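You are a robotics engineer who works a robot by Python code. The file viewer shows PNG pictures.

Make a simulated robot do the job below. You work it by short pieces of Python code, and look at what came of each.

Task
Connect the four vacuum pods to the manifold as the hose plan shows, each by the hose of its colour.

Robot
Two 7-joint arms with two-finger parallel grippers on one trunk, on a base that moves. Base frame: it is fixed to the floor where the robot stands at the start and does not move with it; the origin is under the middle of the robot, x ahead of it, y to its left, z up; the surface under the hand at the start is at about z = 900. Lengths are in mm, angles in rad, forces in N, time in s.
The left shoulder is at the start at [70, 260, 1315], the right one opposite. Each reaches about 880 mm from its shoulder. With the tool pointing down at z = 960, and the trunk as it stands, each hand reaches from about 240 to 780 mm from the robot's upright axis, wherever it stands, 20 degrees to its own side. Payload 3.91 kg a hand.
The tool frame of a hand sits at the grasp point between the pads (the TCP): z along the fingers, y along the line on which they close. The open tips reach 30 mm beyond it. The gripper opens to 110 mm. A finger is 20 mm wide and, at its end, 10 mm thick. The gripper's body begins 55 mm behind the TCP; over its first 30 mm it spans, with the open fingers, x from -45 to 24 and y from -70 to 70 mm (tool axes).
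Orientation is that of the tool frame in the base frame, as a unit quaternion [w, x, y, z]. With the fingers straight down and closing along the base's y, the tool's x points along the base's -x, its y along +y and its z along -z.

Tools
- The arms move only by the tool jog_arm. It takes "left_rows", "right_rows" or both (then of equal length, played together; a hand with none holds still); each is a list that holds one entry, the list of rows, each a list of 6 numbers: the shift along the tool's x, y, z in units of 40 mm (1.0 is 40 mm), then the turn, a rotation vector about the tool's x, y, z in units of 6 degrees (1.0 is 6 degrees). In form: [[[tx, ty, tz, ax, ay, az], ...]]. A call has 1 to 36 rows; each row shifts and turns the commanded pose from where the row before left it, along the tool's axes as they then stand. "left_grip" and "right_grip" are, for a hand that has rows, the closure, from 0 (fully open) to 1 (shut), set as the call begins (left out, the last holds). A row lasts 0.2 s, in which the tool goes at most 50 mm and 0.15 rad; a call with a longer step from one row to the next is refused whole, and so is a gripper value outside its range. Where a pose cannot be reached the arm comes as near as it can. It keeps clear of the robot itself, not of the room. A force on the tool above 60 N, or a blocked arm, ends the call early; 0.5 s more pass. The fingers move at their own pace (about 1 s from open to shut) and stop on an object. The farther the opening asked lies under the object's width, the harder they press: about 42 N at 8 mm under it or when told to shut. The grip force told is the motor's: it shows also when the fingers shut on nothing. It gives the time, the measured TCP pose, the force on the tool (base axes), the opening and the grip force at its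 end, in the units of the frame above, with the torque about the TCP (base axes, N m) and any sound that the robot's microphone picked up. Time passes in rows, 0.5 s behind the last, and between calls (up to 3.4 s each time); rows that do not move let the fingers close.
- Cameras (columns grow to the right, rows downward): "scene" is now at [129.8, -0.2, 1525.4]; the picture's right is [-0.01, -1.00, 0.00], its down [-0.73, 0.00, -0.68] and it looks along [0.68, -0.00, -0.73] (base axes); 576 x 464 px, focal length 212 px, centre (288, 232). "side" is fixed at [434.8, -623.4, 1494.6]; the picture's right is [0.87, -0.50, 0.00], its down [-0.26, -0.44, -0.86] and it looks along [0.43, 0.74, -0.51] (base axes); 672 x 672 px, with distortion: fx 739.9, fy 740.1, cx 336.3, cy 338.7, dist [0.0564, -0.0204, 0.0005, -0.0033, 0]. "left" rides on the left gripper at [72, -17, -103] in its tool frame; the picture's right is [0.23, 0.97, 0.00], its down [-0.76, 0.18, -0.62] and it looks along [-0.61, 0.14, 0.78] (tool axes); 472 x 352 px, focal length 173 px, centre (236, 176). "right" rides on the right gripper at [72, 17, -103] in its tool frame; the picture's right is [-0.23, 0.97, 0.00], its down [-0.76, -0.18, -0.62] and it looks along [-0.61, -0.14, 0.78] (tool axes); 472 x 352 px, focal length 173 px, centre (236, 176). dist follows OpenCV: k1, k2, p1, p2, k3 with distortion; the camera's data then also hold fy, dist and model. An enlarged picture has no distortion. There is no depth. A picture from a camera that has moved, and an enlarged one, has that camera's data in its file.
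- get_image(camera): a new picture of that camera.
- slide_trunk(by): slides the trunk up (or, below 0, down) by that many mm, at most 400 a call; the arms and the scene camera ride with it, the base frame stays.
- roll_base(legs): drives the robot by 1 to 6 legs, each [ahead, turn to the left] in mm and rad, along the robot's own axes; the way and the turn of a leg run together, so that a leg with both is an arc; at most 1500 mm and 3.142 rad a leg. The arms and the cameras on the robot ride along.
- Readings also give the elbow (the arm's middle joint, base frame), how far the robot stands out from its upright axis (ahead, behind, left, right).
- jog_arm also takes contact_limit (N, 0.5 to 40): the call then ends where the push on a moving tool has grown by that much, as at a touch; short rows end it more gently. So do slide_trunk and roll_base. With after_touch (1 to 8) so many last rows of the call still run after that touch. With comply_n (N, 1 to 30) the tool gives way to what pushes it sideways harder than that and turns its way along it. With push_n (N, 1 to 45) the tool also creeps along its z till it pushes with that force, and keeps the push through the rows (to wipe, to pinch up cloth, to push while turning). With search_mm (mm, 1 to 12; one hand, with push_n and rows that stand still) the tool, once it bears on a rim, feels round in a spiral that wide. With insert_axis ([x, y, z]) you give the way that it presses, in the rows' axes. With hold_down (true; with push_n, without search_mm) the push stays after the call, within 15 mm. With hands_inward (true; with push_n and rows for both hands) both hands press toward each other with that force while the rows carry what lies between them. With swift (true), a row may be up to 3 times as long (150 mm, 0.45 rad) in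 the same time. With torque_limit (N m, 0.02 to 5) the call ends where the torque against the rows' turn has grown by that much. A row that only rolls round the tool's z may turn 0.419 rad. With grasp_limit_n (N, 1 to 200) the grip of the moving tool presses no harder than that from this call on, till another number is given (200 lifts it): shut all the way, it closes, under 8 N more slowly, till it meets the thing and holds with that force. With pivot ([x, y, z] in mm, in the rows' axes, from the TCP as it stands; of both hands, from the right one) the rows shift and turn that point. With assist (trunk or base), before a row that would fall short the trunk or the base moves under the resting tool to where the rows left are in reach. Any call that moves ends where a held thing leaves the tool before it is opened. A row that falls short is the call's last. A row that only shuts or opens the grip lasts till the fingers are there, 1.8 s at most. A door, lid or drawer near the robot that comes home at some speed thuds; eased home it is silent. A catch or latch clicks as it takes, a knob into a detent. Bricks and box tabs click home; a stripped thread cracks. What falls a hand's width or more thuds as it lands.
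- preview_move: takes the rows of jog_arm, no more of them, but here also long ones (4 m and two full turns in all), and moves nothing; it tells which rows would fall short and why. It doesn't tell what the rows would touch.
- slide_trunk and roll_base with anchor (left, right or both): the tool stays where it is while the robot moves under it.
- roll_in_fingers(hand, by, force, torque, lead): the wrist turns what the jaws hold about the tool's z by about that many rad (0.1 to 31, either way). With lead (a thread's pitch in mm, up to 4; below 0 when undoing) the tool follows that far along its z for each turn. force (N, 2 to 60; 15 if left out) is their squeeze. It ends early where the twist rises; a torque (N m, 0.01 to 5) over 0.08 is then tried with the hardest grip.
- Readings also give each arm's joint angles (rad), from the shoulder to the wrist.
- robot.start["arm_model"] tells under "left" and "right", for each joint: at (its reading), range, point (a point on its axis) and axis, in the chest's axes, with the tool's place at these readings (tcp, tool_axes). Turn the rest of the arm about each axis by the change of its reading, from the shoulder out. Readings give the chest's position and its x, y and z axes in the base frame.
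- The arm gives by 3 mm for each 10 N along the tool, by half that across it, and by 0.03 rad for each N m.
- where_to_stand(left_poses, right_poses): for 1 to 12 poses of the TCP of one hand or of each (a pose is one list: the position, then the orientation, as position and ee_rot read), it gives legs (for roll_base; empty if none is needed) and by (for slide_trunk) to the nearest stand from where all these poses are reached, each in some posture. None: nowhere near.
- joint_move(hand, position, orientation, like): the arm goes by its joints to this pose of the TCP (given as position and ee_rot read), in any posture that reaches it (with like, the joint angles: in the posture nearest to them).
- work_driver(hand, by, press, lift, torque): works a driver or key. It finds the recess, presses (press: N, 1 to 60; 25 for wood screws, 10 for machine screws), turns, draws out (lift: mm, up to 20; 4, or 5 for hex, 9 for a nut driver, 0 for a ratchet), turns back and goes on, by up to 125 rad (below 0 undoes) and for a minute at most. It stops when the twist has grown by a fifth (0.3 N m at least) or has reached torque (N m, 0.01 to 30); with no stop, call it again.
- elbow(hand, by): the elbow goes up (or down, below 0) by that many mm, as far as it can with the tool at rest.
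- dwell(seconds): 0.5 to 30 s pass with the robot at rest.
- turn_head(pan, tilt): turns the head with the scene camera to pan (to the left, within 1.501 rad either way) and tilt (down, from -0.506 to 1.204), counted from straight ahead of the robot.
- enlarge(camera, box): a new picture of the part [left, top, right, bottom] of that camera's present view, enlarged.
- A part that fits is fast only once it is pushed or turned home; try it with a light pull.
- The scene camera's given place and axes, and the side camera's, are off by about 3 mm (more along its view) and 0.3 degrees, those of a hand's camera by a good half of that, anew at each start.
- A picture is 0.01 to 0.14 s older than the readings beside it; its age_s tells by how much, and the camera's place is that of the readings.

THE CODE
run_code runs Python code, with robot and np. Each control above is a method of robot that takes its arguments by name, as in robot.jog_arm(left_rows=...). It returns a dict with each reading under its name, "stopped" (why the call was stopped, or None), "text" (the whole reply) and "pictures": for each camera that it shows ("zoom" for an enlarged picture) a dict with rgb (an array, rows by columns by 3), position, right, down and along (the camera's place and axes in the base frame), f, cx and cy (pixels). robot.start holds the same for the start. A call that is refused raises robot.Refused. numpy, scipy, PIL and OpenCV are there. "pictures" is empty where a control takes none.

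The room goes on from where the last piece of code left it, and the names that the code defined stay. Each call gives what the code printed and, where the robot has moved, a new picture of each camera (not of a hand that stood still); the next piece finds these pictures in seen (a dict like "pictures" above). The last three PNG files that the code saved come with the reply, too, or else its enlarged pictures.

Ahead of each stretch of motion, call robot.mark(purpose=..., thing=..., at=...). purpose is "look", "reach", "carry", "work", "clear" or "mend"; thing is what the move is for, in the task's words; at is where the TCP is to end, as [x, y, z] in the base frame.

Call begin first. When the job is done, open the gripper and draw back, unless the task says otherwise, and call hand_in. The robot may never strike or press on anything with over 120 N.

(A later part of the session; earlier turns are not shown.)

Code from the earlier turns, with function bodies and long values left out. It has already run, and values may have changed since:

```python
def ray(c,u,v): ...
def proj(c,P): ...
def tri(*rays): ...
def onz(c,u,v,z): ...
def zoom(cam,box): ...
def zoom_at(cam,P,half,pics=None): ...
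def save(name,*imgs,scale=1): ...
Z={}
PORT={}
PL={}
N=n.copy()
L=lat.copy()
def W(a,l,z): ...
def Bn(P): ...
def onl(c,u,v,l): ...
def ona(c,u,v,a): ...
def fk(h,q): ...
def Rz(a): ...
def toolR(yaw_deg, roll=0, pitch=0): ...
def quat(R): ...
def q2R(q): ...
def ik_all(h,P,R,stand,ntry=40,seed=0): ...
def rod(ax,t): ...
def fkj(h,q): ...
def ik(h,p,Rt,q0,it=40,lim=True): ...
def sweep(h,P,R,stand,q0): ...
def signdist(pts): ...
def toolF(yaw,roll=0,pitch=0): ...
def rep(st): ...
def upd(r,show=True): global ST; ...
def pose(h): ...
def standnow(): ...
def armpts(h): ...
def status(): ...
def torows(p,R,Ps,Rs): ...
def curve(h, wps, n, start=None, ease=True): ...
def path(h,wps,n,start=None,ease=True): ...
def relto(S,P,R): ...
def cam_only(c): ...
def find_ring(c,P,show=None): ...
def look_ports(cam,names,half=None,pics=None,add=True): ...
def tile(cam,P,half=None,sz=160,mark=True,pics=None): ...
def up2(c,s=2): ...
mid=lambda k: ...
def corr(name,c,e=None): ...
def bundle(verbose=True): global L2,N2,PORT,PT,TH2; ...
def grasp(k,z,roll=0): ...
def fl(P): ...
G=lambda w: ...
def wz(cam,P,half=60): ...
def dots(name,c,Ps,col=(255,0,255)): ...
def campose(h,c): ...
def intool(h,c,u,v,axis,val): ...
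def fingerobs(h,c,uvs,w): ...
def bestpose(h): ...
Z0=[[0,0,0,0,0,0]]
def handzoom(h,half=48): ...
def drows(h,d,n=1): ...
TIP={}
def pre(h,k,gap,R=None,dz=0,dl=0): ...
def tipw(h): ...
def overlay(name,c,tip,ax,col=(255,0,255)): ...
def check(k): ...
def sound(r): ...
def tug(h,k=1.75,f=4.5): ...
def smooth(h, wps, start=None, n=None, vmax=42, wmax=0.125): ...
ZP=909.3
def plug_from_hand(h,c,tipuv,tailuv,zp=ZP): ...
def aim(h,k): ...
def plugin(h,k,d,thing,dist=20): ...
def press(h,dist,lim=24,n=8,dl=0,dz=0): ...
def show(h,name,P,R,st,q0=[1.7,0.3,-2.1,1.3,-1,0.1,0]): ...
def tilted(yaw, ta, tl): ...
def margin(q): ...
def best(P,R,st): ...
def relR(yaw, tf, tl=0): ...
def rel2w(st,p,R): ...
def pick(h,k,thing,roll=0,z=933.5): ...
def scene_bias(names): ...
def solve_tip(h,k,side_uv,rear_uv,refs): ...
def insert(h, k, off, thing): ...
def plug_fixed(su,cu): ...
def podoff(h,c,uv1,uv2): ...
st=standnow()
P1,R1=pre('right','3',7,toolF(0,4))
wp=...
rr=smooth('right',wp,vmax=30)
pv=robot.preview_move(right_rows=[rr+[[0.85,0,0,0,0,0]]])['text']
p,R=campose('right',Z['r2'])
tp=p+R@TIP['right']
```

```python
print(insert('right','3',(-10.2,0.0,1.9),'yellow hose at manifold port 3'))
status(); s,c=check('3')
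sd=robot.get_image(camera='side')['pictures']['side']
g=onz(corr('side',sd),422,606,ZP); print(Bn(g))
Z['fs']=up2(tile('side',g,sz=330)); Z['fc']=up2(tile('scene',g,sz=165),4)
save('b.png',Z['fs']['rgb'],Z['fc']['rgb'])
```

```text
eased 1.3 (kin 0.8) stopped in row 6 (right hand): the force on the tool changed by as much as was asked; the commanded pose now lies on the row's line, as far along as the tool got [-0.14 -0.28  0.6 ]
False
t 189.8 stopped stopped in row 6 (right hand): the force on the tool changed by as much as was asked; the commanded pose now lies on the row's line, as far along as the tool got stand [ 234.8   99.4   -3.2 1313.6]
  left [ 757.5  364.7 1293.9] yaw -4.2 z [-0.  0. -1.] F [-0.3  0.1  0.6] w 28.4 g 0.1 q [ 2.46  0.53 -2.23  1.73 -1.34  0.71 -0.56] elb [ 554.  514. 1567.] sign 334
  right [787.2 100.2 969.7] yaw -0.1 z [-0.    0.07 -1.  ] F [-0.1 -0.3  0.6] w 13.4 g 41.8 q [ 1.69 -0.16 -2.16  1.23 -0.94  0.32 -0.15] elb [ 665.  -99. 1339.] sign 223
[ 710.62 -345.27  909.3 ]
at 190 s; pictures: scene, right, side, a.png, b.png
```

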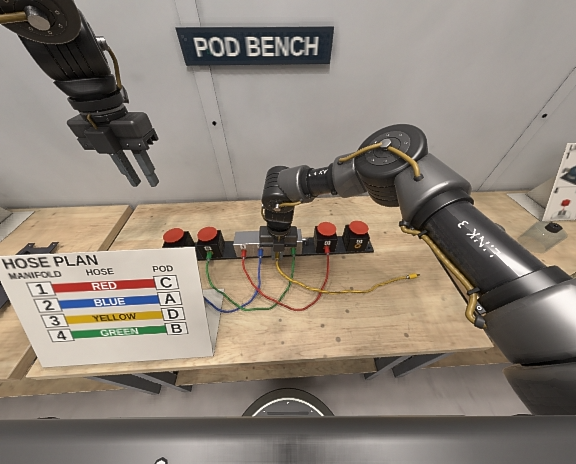

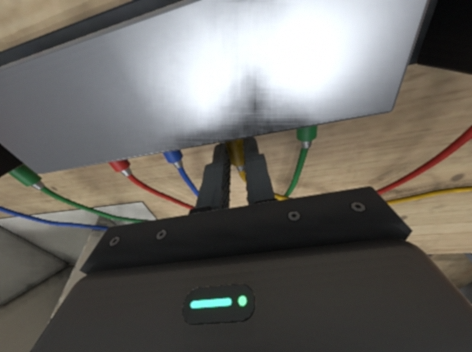

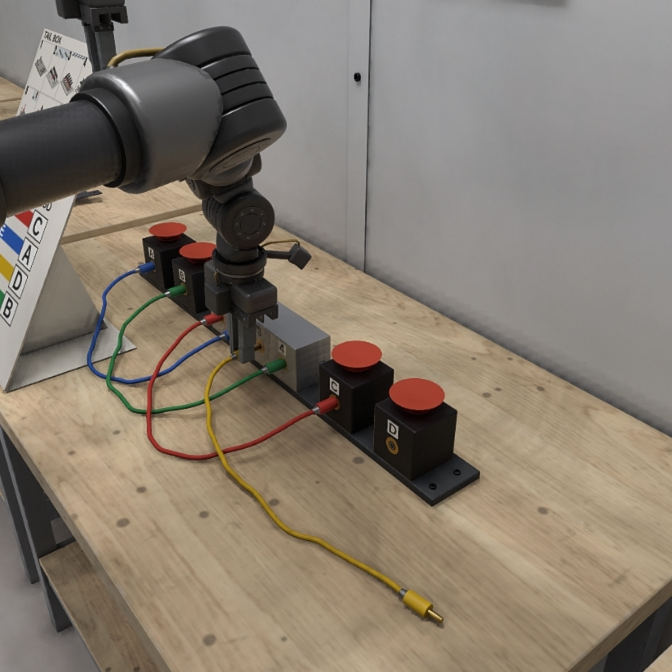

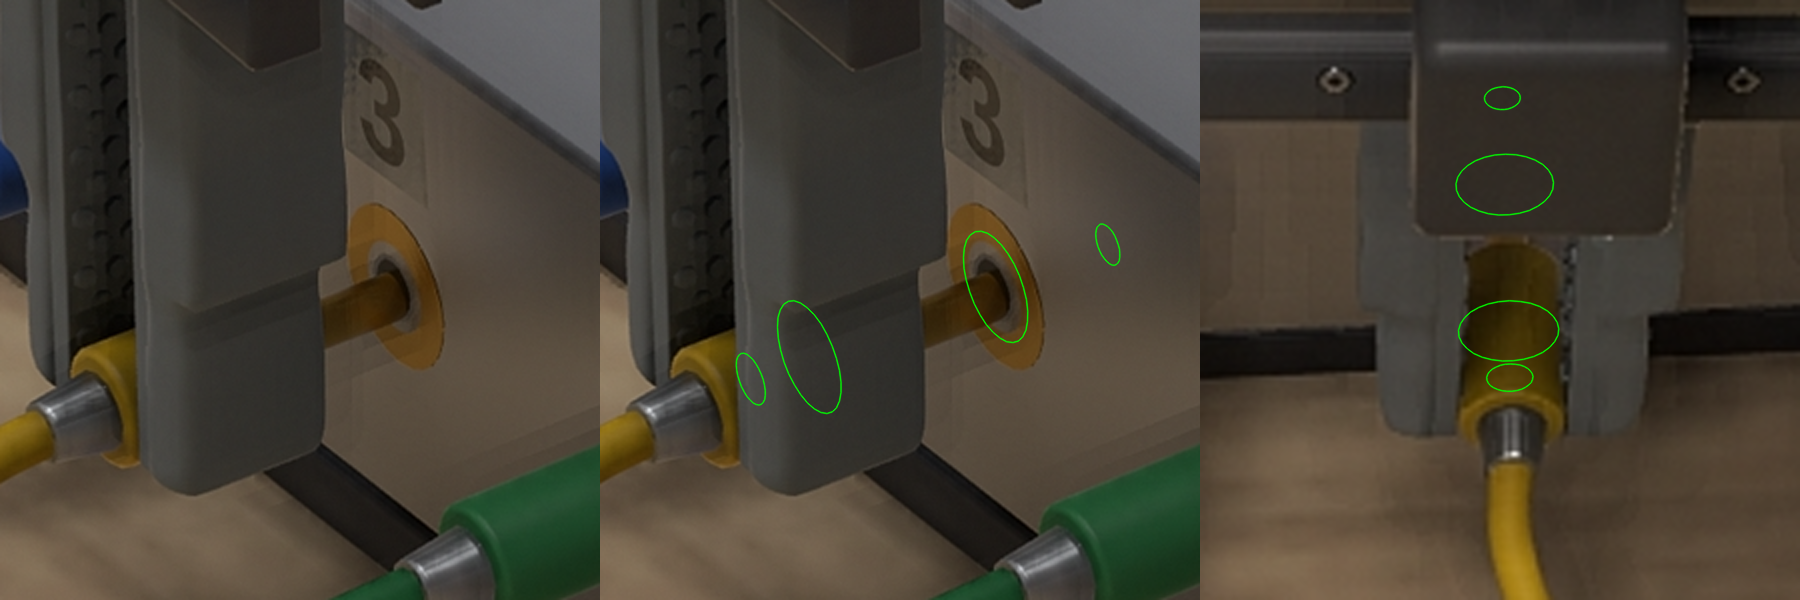

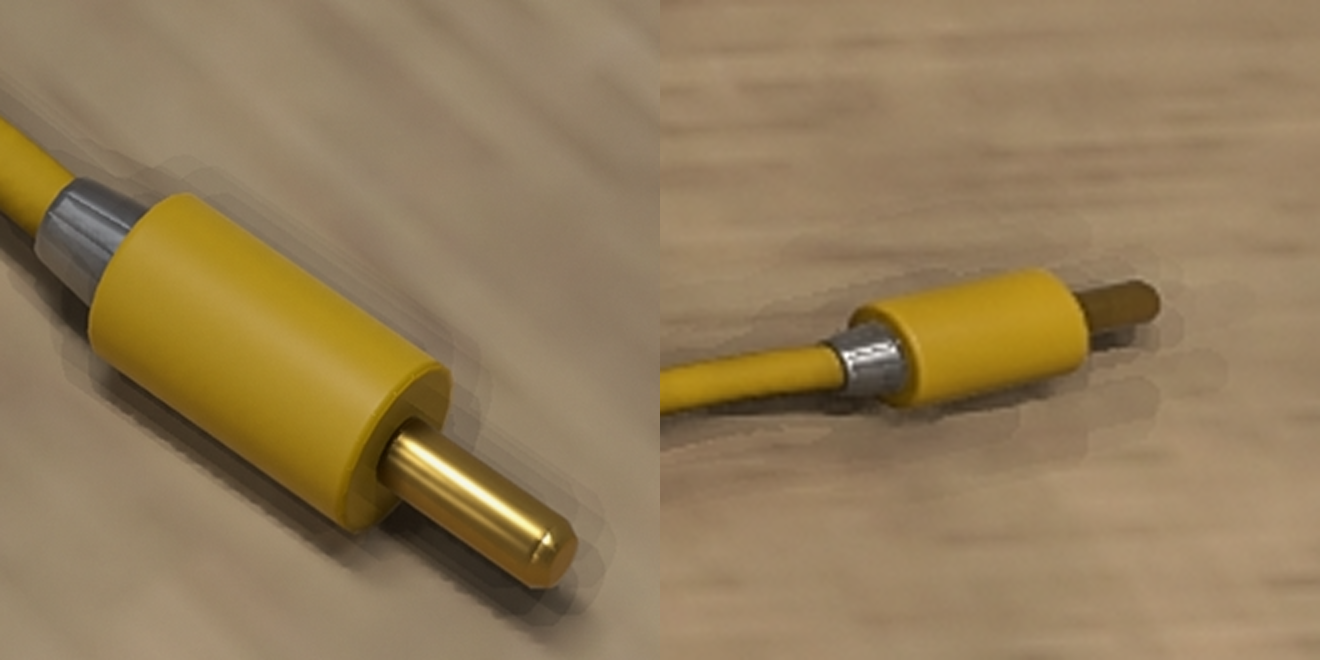

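```python
r=upd(robot.jog_arm(right_rows=[drows('right',W(0.5,0.2,0.9),1)+drows('right',W(23.5,0,0),8)],contact_limit=24),False)
print(Bn(r['right_ft_force']),sound(r),r['stopped'],Bn(tipw('right')))
if sound(r):
    robot.mark(purpose='work',thing='light pull on yellow hose at port 3',at=fl(pose('right')[0]))
    r=tug('right',f=4.5)
status(); s,c=check('3')
Z['fs']=up2(tile('side',g,sz=330)); Z['fc']=up2(tile('scene',g,sz=165),4)
save('b.png',Z['fs']['rgb'],Z['fc']['rgb'])
```

```text
[-16.77  -2.86   0.4 ] ['heard: snap'] None [834.92 101.77 946.01]
pull right 12.2 F [ 6.65 -0.93 -0.75] [] tip [834.68 101.41 946.19]
t 193.0 stopped None stand [ 237.7   98.7   -3.2 1312.9]
  left [ 759.   364.3 1291.2] yaw -4.2 z [-0.  0. -1.] F [ 0.  -0.4 -0.2] w 28.4 g 0.1 q [ 2.46  0.53 -2.23  1.73 -1.34  0.71 -0.56] elb [ 554.  514. 1567.] sign 334
  right [801.7  98.5 970.5] yaw -0.3 z [ 0.01  0.07 -1.  ] F [ 5.8 -1.  -0.3] w 13.4 g 42.0 q [ 1.66 -0.17 -2.12  1.15 -1.    0.31 -0.23] elb [ 664.  -99. 1332.] sign 230
at 193 s; pictures: scene, right, side, a.png, b.png
```

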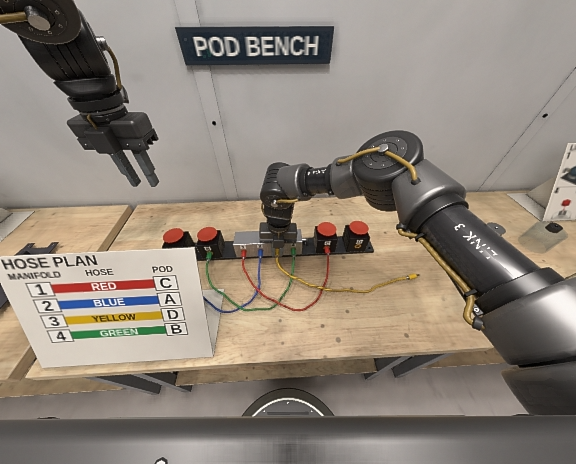

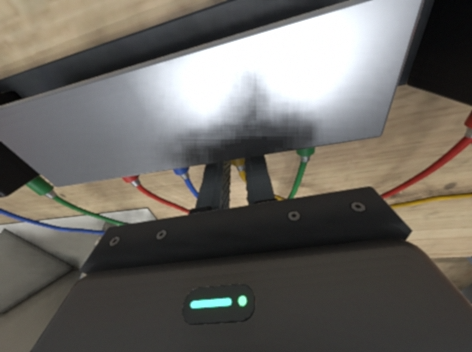

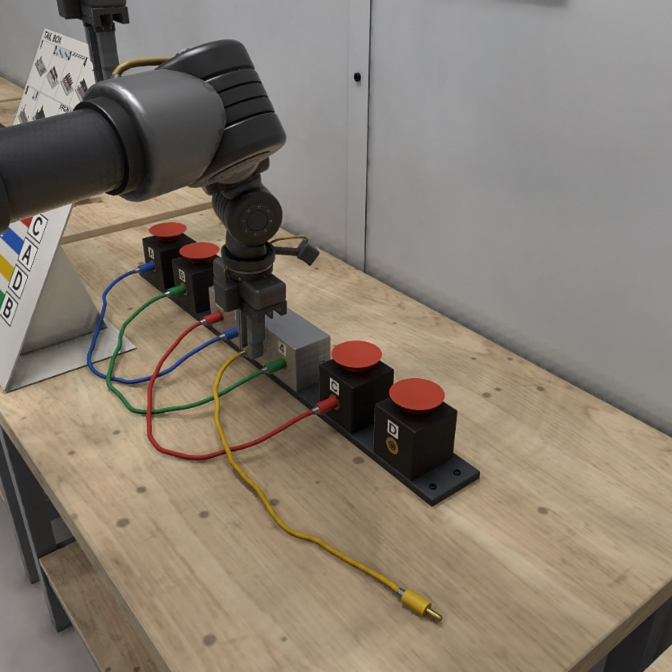

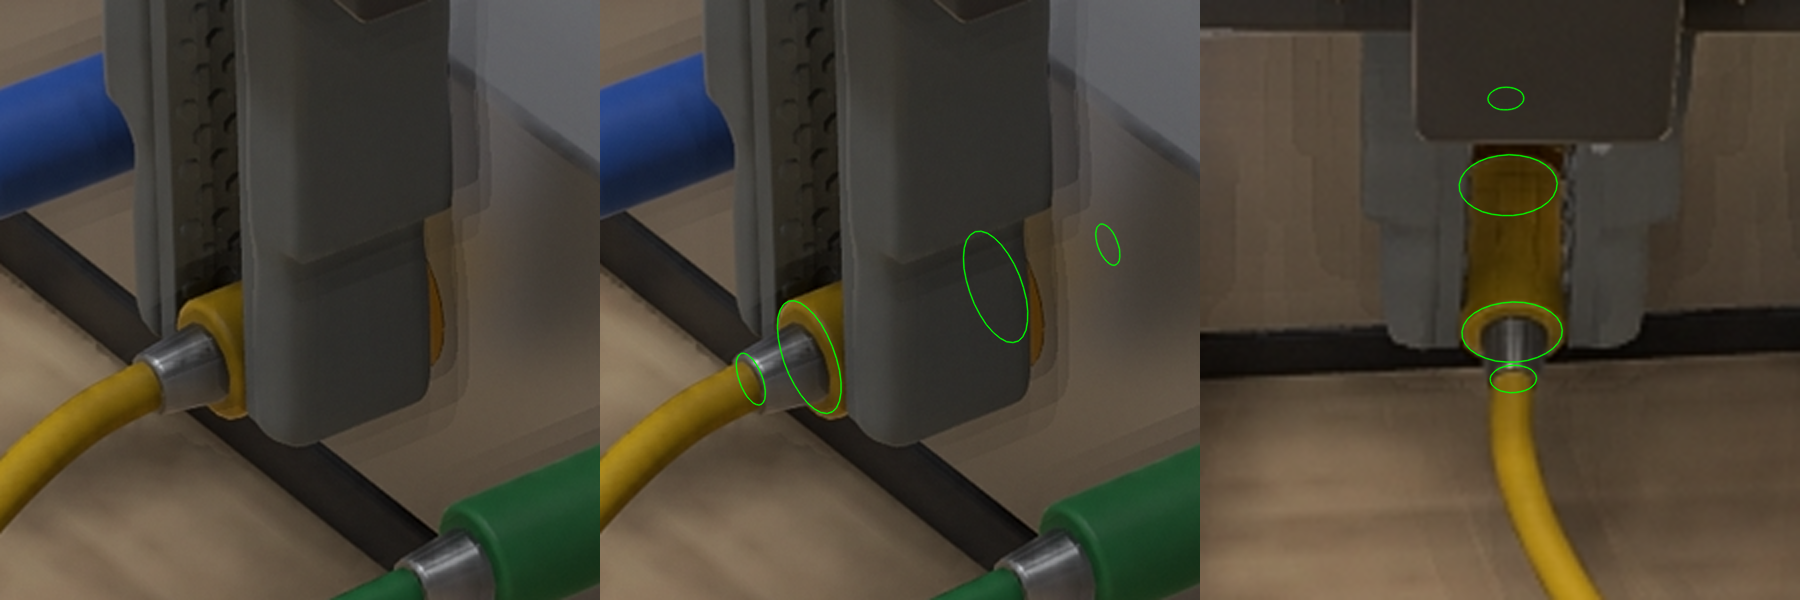

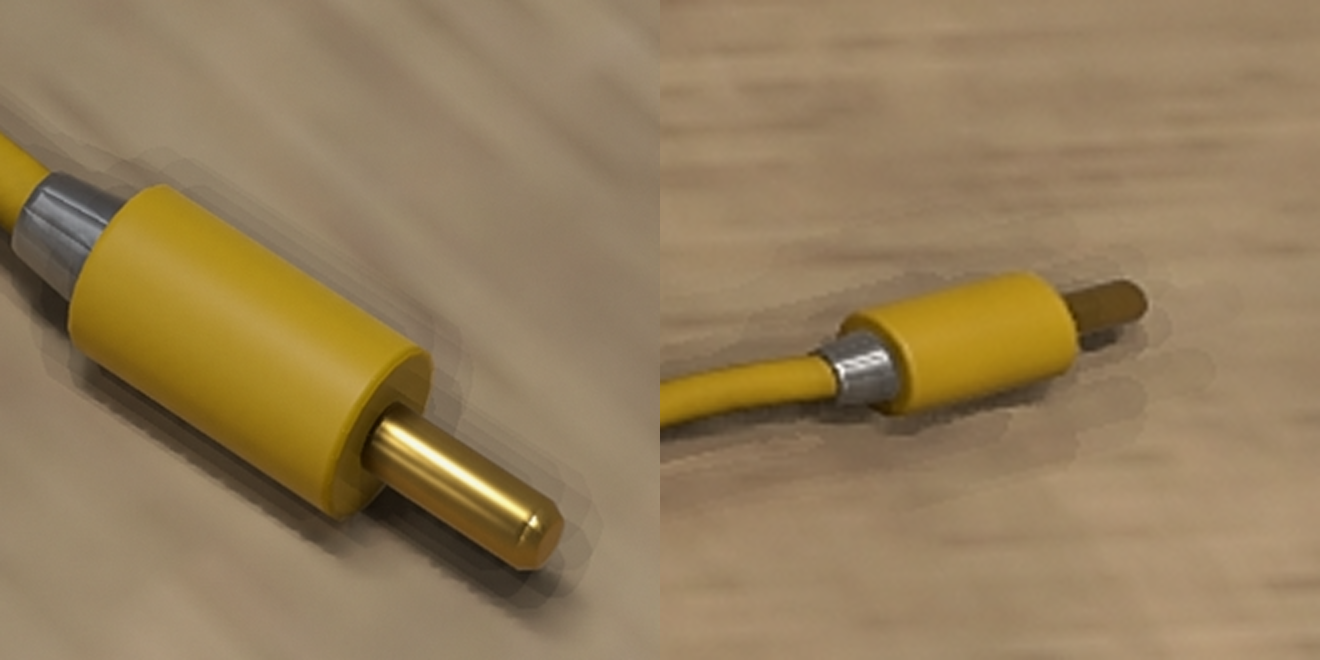

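```python
PL['yel2']=plug_fixed([(549,541),(38,213)],[(1138-660,299),(825-660,378)])
P,R=grasp('yel2',972,0); print(Bn(P),Bn(R[:,0]))
p0,R0_=bestpose('right')
wp=[(W(793,95,1050),toolF(0,4)),(W(745,-100,1075),toolF(-38,2)),(P+W(0,25,65),toolF(-70,0)),(P,R)]
rr=Z0*3+smooth('right',wp,(p0+W(-3.3,0.5,0),R0_),vmax=38)+Z0; print(len(rr))
pv=robot.preview_move(right_rows=[rr])['text']; print(pv)
if 'every row is in reach' in pv:
    robot.mark(purpose='reach',thing='yellow hose, free end',at=fl(P))
    r=upd(robot.jog_arm(right_rows=[rr],right_grip=G(26))); print(sound(r))
    Z['r']=wz('right',mid('yel2')); save('a.png',dots('right',Z['r'],PL['yel2']),scale=2); print(Bn(bestpose('right')[0]-P))
```

```text
[ 715.67 -366.41  908.02] [0.08 0.08]
[ 705.78 -317.41  907.91] [0.29 0.29]
len 49.984650063236465
[ 709.28 -334.75  972.  ] [ 0.2  -0.98  0.  ]
22
every row is in reach
t 199.1 stopped None stand [ 235.8   96.9   -3.2 1313.1]
  left [ 756.5  366.1 1293.3] yaw -4.2 z [-0.  0. -1.] F [ 0.  -0.5 -0.7] w 28.4 g 0.1 q [ 2.46  0.54 -2.23  1.73 -1.34  0.7  -0.56] elb [ 554.  514. 1567.] sign 333
  right [ 711.4 -334.9  971.9] yaw -78.1 z [-0.01  0.   -1.  ] F [-0.3  0.6  0.5] w 25.6 g 0.1 q [ 1.72  0.88 -2.1   1.72 -1.15  0.04  0.56] elb [ 534. -455. 1337.] sign 585
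[]
[ 2.84 -0.52 -0.23]
at 199 s; pictures: scene, right, side, a.png
```

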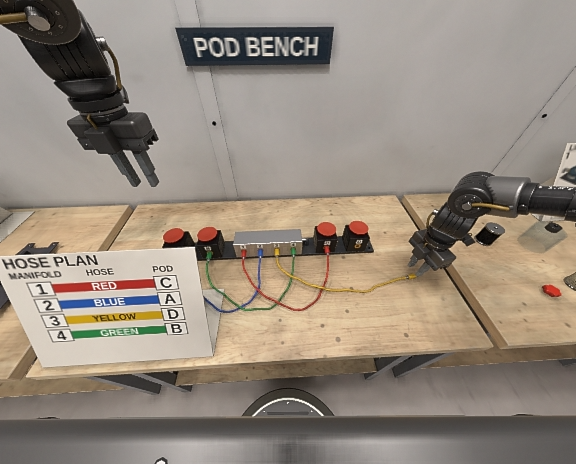

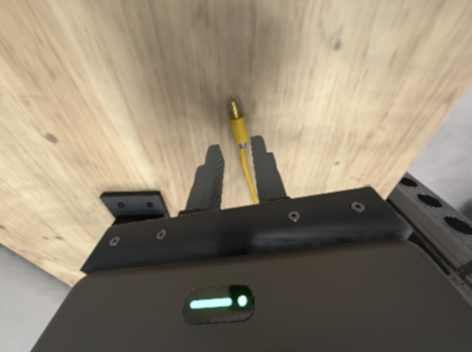

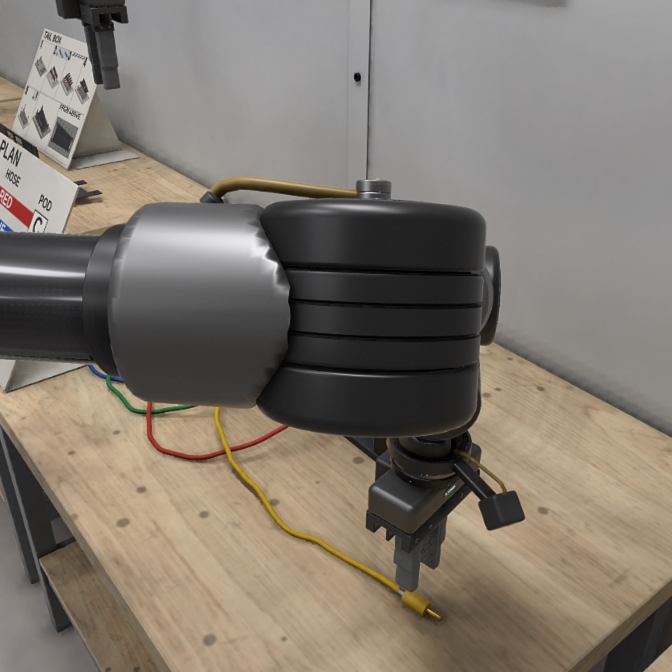

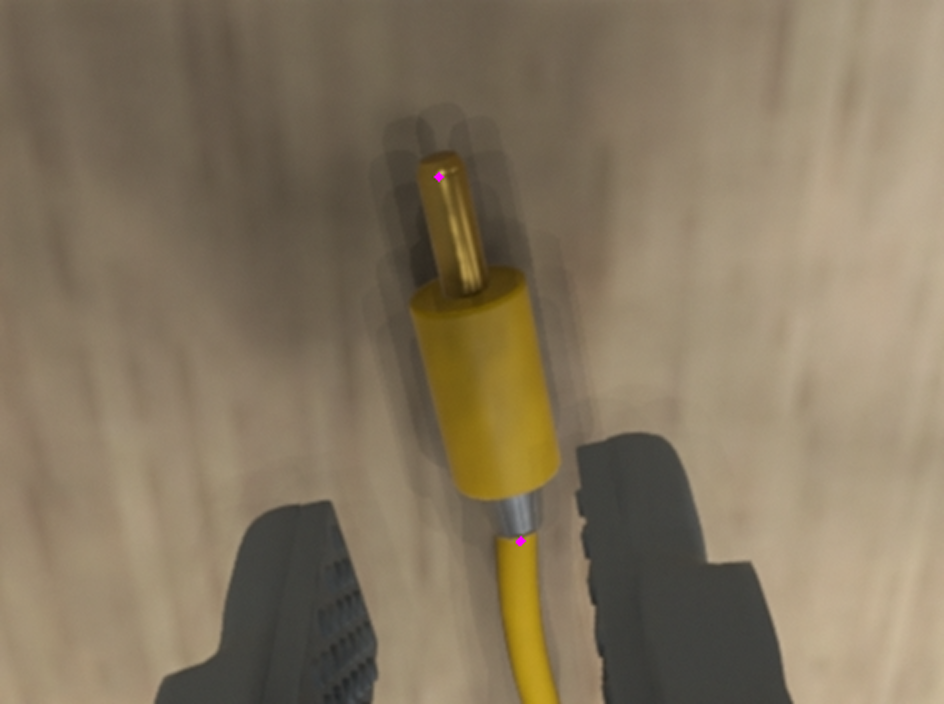

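```python
PL['yel2']=plug_from_hand('right',Z['r'],(220,79.5),(258.5,266))
P,R=pick('right','yel2','yellow hose, free end',0,933.2)
```

```text
right tip [ 714.66 -368.37  909.3 ] tail [ 705.56 -318.99  909.3 ] len 50.2
error [-0.69 -0.99 -1.05] tool [0.85 0.86 1.05] None [-0.28 -0.57 -0.1 ]
t 201.8 stopped None stand [ 235.8   97.1   -3.2 1313.1]
  left [ 756.4  366.2 1293.3] yaw -4.2 z [-0.  0. -1.] F [ 0.8 -0.7 -1.1] w 28.4 g 0.1 q [ 2.46  0.54 -2.23  1.73 -1.34  0.7  -0.56] elb [ 554.  514. 1567.] sign 333
  right [ 706.1 -339.   934. ] yaw -79.7 z [ 0.   -0.01 -1.  ] F [-1.  -0.5  0.4] w 13.6 g 42.1 q [ 1.62  0.88 -2.11  1.69 -1.07 -0.03  0.56] elb [ 537. -454. 1311.] sign 585
[ 707.34 -337.78  933.4 ]
at 202 s; pictures: scene, right, side, a.png
```

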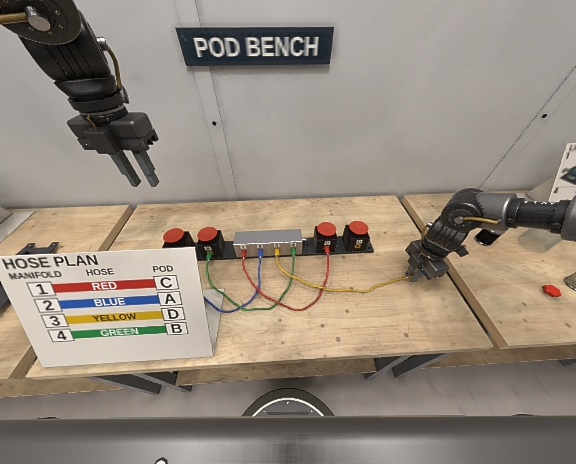

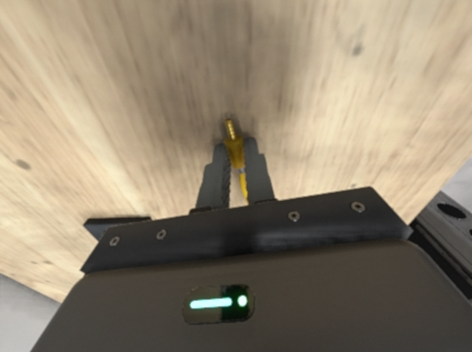

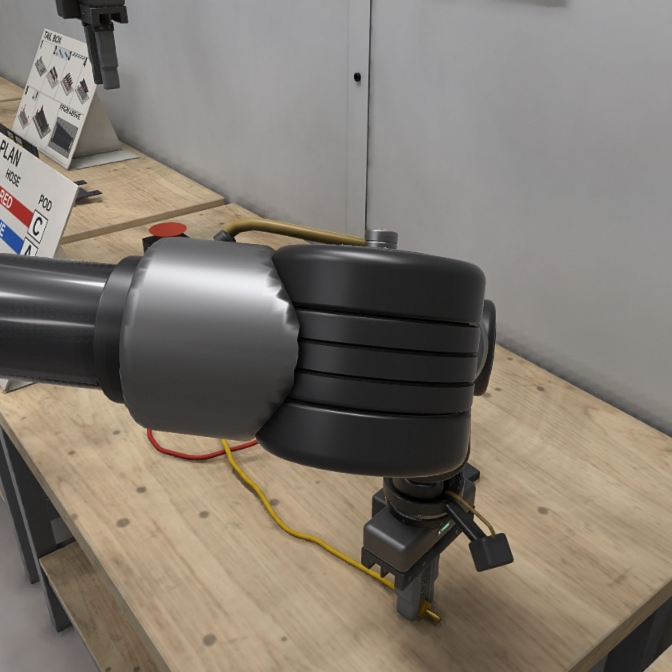

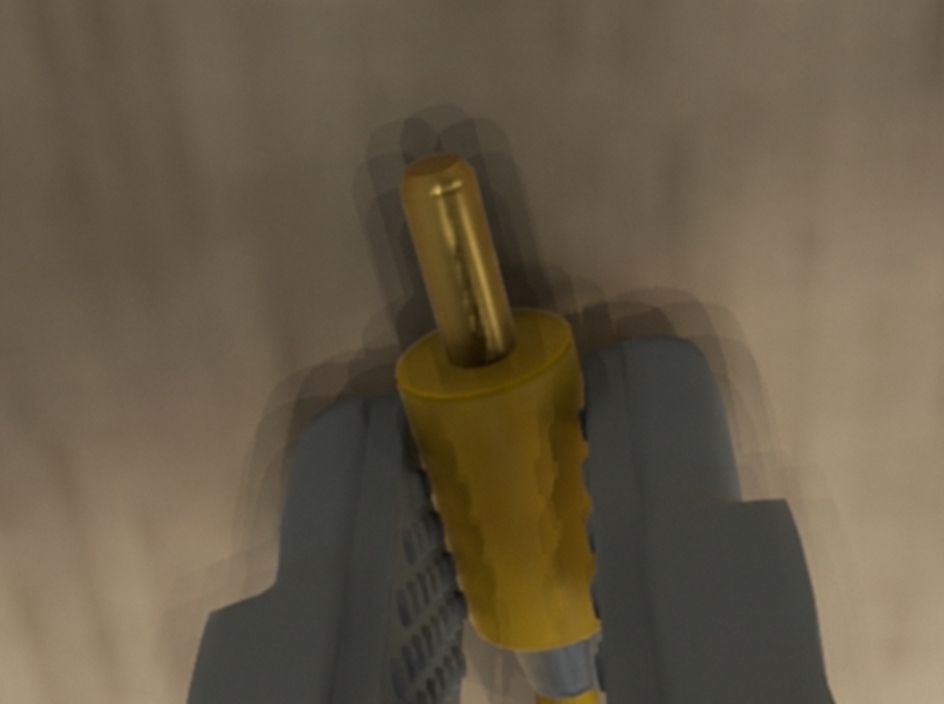

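```python
TIP['right']=np.array([30.0,0,24.9])
P1,R1=pre('right','D',8)
wp=[(W(708,-322,995),toolF(-72)),(W(745,-230,1005),toolF(-24)),(P1+W(-6,-4,8),toolF(-2)),(P1,R1)]
rr=smooth('right',wp,vmax=25,wmax=0.12); print(len(rr))
pv=robot.preview_move(right_rows=[rr])['text']; print(pv)
if 'every row is in reach' in pv:
    robot.mark(purpose='carry',thing='yellow hose, free end',at=fl(P1))
    r=upd(robot.jog_arm(right_rows=[rr+Z0])); print(sound(r))
Z['r2']=zoom('right',[140,60,300,179]); save('c.png',np.clip(Z['r2']['rgb']*1.4,0,255),scale=2)
save('a.png',*aim('right','D')); save('b.png',np.clip(np.hstack([Z['sD']['rgb'],Z['cD']['rgb']])*2.0,0,255))
```

```text
16
every row is in reach
t 205.3 stopped None stand [ 236.1   96.9   -3.2 1312.7]
  left [ 756.8  366.1 1293.2] yaw -4.2 z [-0.  0. -1.] F [ 0.2 -0.3  0.3] w 28.4 g 0.0 q [ 2.46  0.53 -2.23  1.73 -1.34  0.71 -0.56] elb [ 554.  514. 1567.] sign 334
  right [ 782.6 -179.4  970.6] yaw -0.1 z [ 0.  0. -1.] F [ 0.4  0.  -0.2] w 13.6 g 42.1 q [ 1.73  0.45 -2.18  1.57 -1.03  0.14 -0.51] elb [ 633. -323. 1351.] sign 466
[]
right D tip [ 812.98 -178.66  946.29] port [ 817.9  -178.9   946.28]
at 205 s; pictures: scene, right, side, c.png, a.png, b.png
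```

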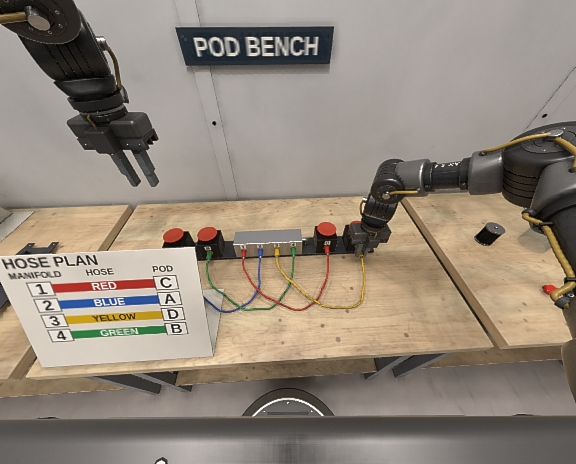

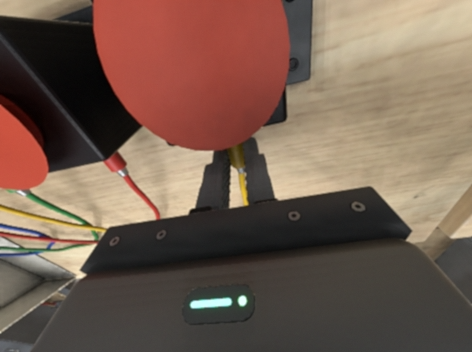

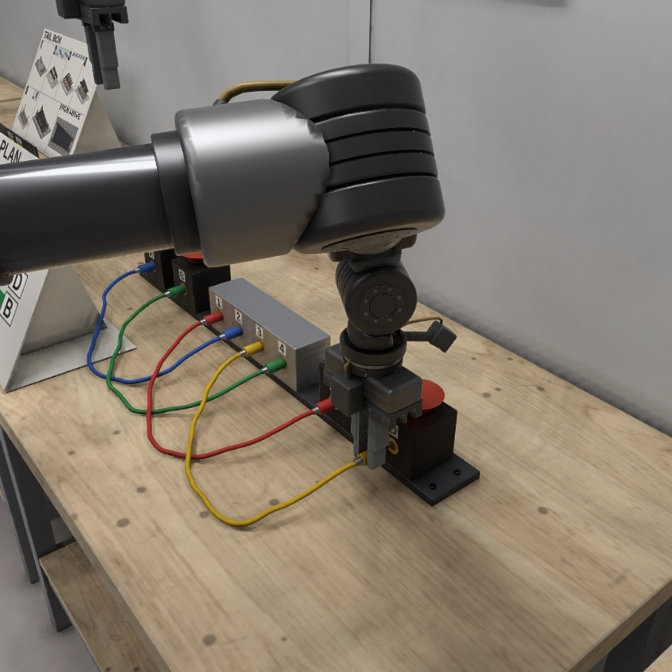

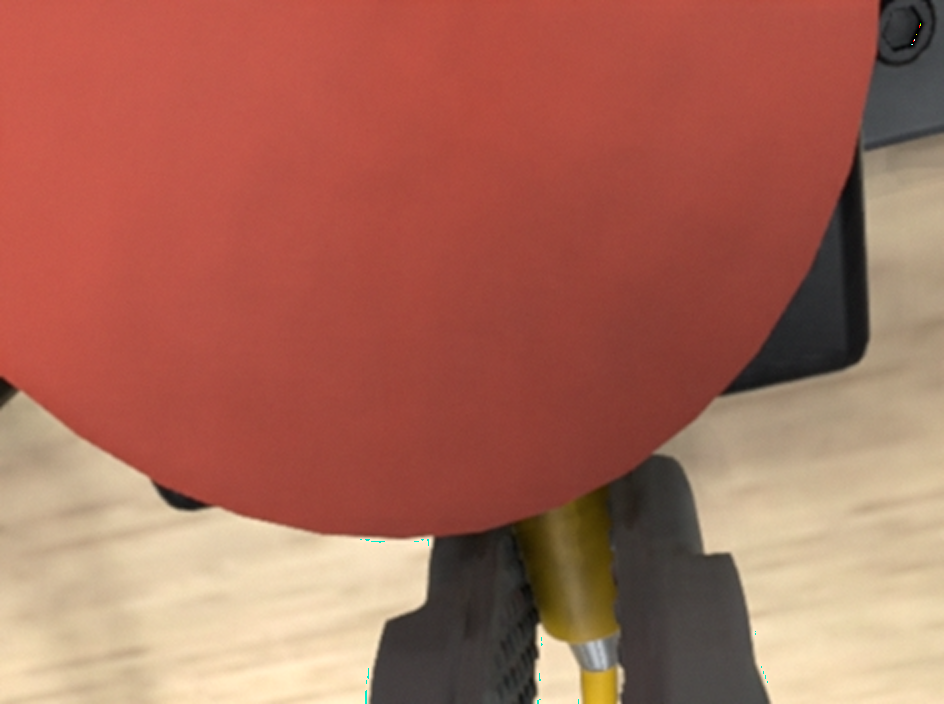

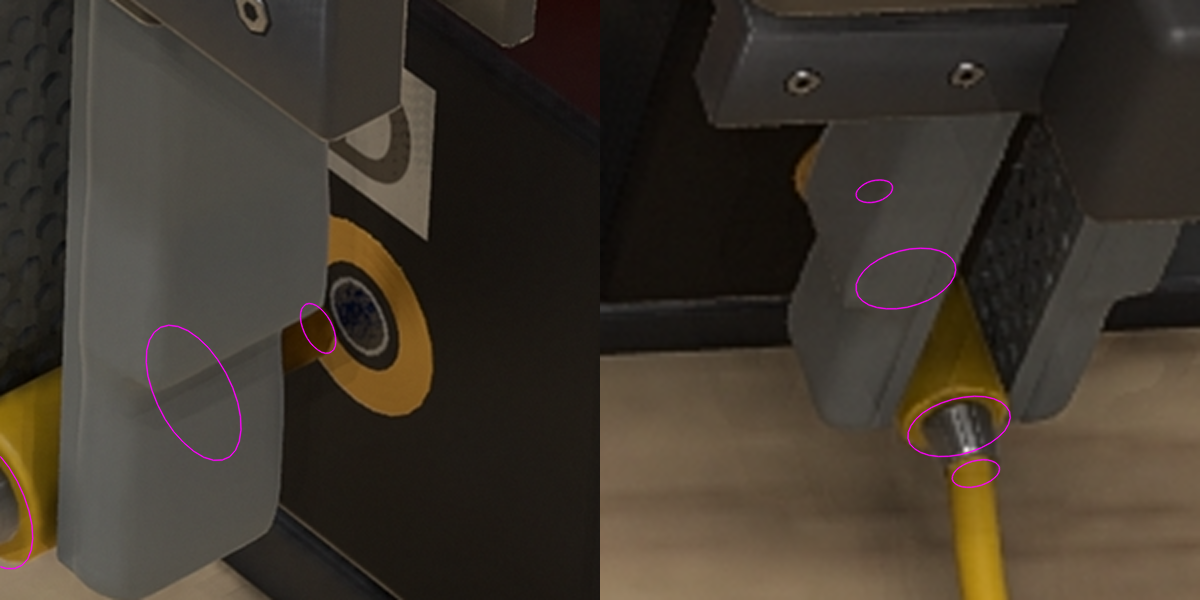

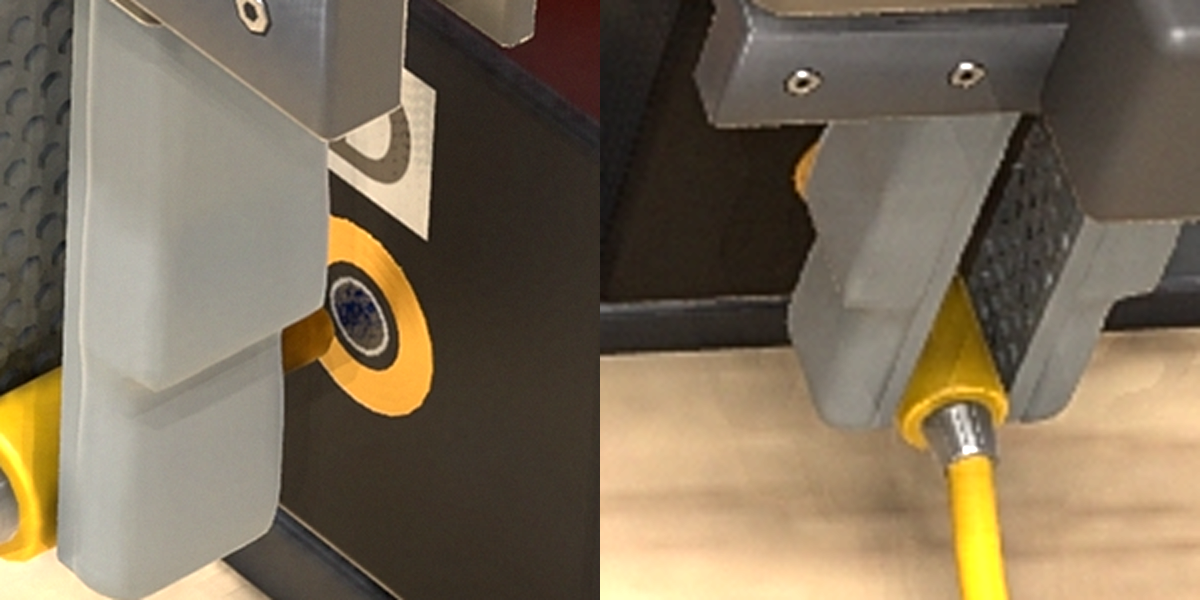

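```python
def scene_bias(names): return np.zeros(3)
T=solve_tip('right','D',(319,323),(351,420),'')
d=podoff('right',Z['r2'],(168/2,515/2),(870/2,362/2))
print('side on l',Bn(onl(corr('side',Z['sD']),319,323,PORT['D']@L+d[1])-PORT['D']))
save('a.png',Z['sD']['rgb'])
```

```text
tip - port [-3.93  1.02 -0.13] [0.21 0.21] kin [-4.92  0.24  0.01]
tip from pod middle [ -5.45   1.15 -37.72]
side on l [-3.98  1.15 -0.38]
at 205 s; pictures: a.png
```

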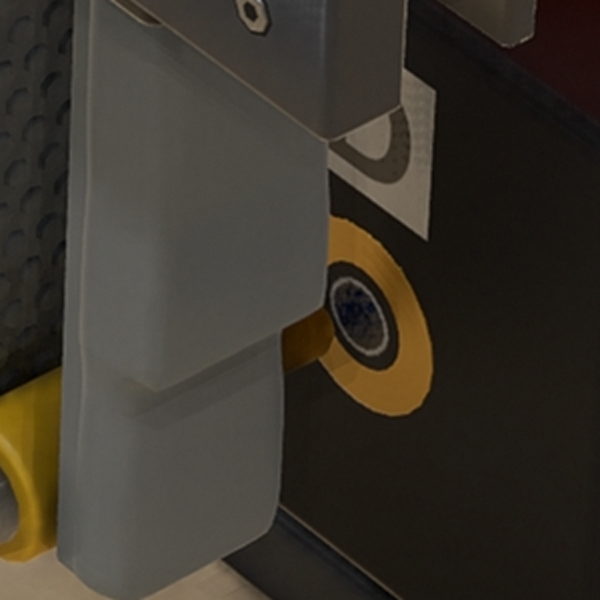

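```python
print(insert('right','D',(-4.4,1.0,-0.1),'yellow hose at pod D'))
status(); s,c=check('D')
```

```text
eased 1.2 (kin -0.7) None [-2.64 -0.13 -0.6 ]
False
t 206.8 stopped None stand [ 235.7   97.    -3.2 1312.7]
  left [ 756.4  366.1 1293.4] yaw -4.2 z [-0.  0. -1.] F [ 0.  -0.6 -0.1] w 28.4 g 0.1 q [ 2.46  0.53 -2.23  1.73 -1.34  0.71 -0.56] elb [ 554.  514. 1567.] sign 334
  right [ 787.9 -180.5  971.6] yaw -0.1 z [-0.  0. -1.] F [-2.6 -0.1 -0.6] w 13.6 g 42.3 q [ 1.73  0.44 -2.18  1.53 -1.03  0.17 -0.53] elb [ 634. -322. 1350.] sign 468
at 207 s; pictures: scene, right, side, a.png
```

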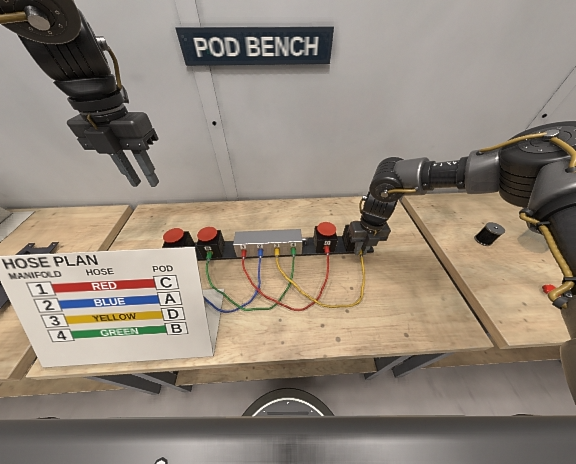

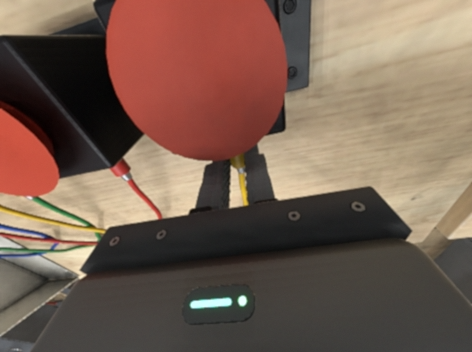

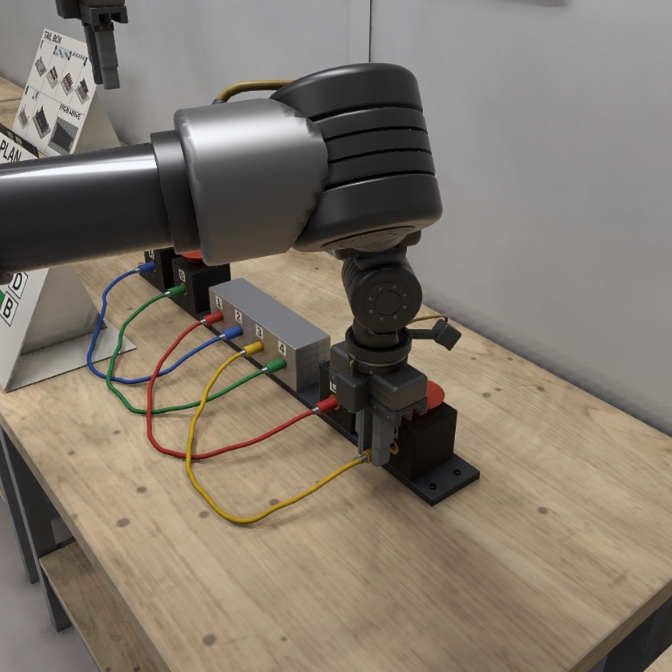

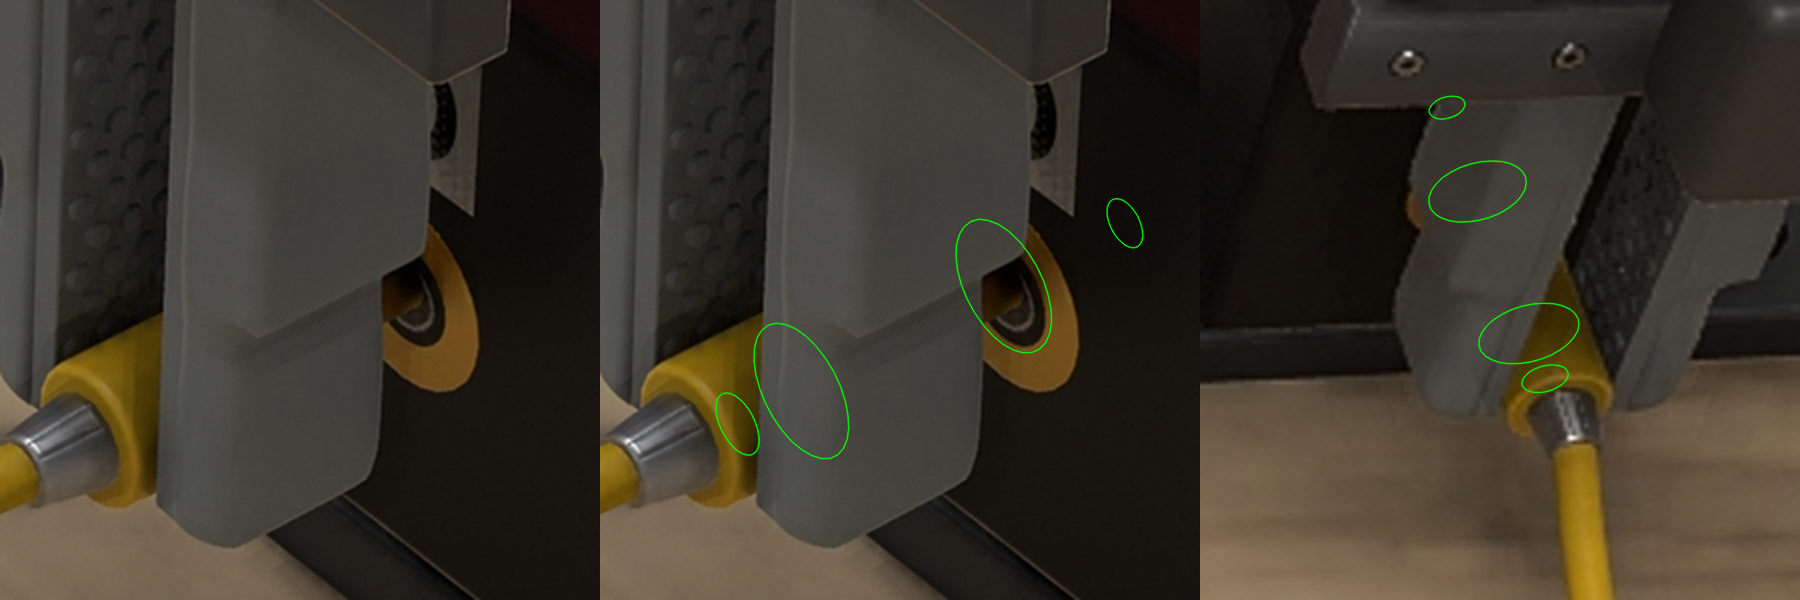

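```python
o,d_=ray(corr('scene',c),358,404); T,e=tri(ray(corr('side',s),20,471),(o-8*N,d_)); print('tail - port',Bn(T-PORT['D']),e)
r=upd(robot.jog_arm(right_rows=[drows('right',W(-0.3,0.1,-1.2),1)+drows('right',W(22,0,0),8)],contact_limit=22),False)
print(Bn(r['right_ft_force']),sound(r),r['stopped'],Bn(tipw('right')))
if sound(r):
    robot.mark(purpose='work',thing='light pull on yellow hose at pod D',at=fl(pose('right')[0]))
    r=tug('right',k=2.0,f=4.5)
status(); s,c=check('D')
```

```text
tail - port [-48.01   0.35   1.56] [0.39671635947800893, 0.3967163594782838]
[-15.29  -0.95   1.9 ] ['heard: snap'] None [ 834.25 -179.47  944.36]
pull right 9.9 F [ 3.85 -3.84 -1.51] [] tip [ 834.69 -179.58  945.56]
t 210.0 stopped None stand [ 236.    98.3   -3.2 1313.2]
  left [ 759.4  364.  1294.4] yaw -4.2 z [-0.  0. -1.] F [ 0.9 -0.  -0.1] w 28.4 g 0.1 q [ 2.46  0.53 -2.23  1.73 -1.34  0.71 -0.56] elb [ 554.  514. 1567.] sign 334
  right [ 804.  -180.5  969.5] yaw -0.4 z [ 0.01 -0.   -1.  ] F [ 4.9 -3.8 -2.8] w 13.6 g 42.2 q [ 1.72  0.41 -2.18  1.48 -1.04  0.18 -0.55] elb [ 640. -313. 1348.] sign 467
at 210 s; pictures: scene, right, side, a.png
```

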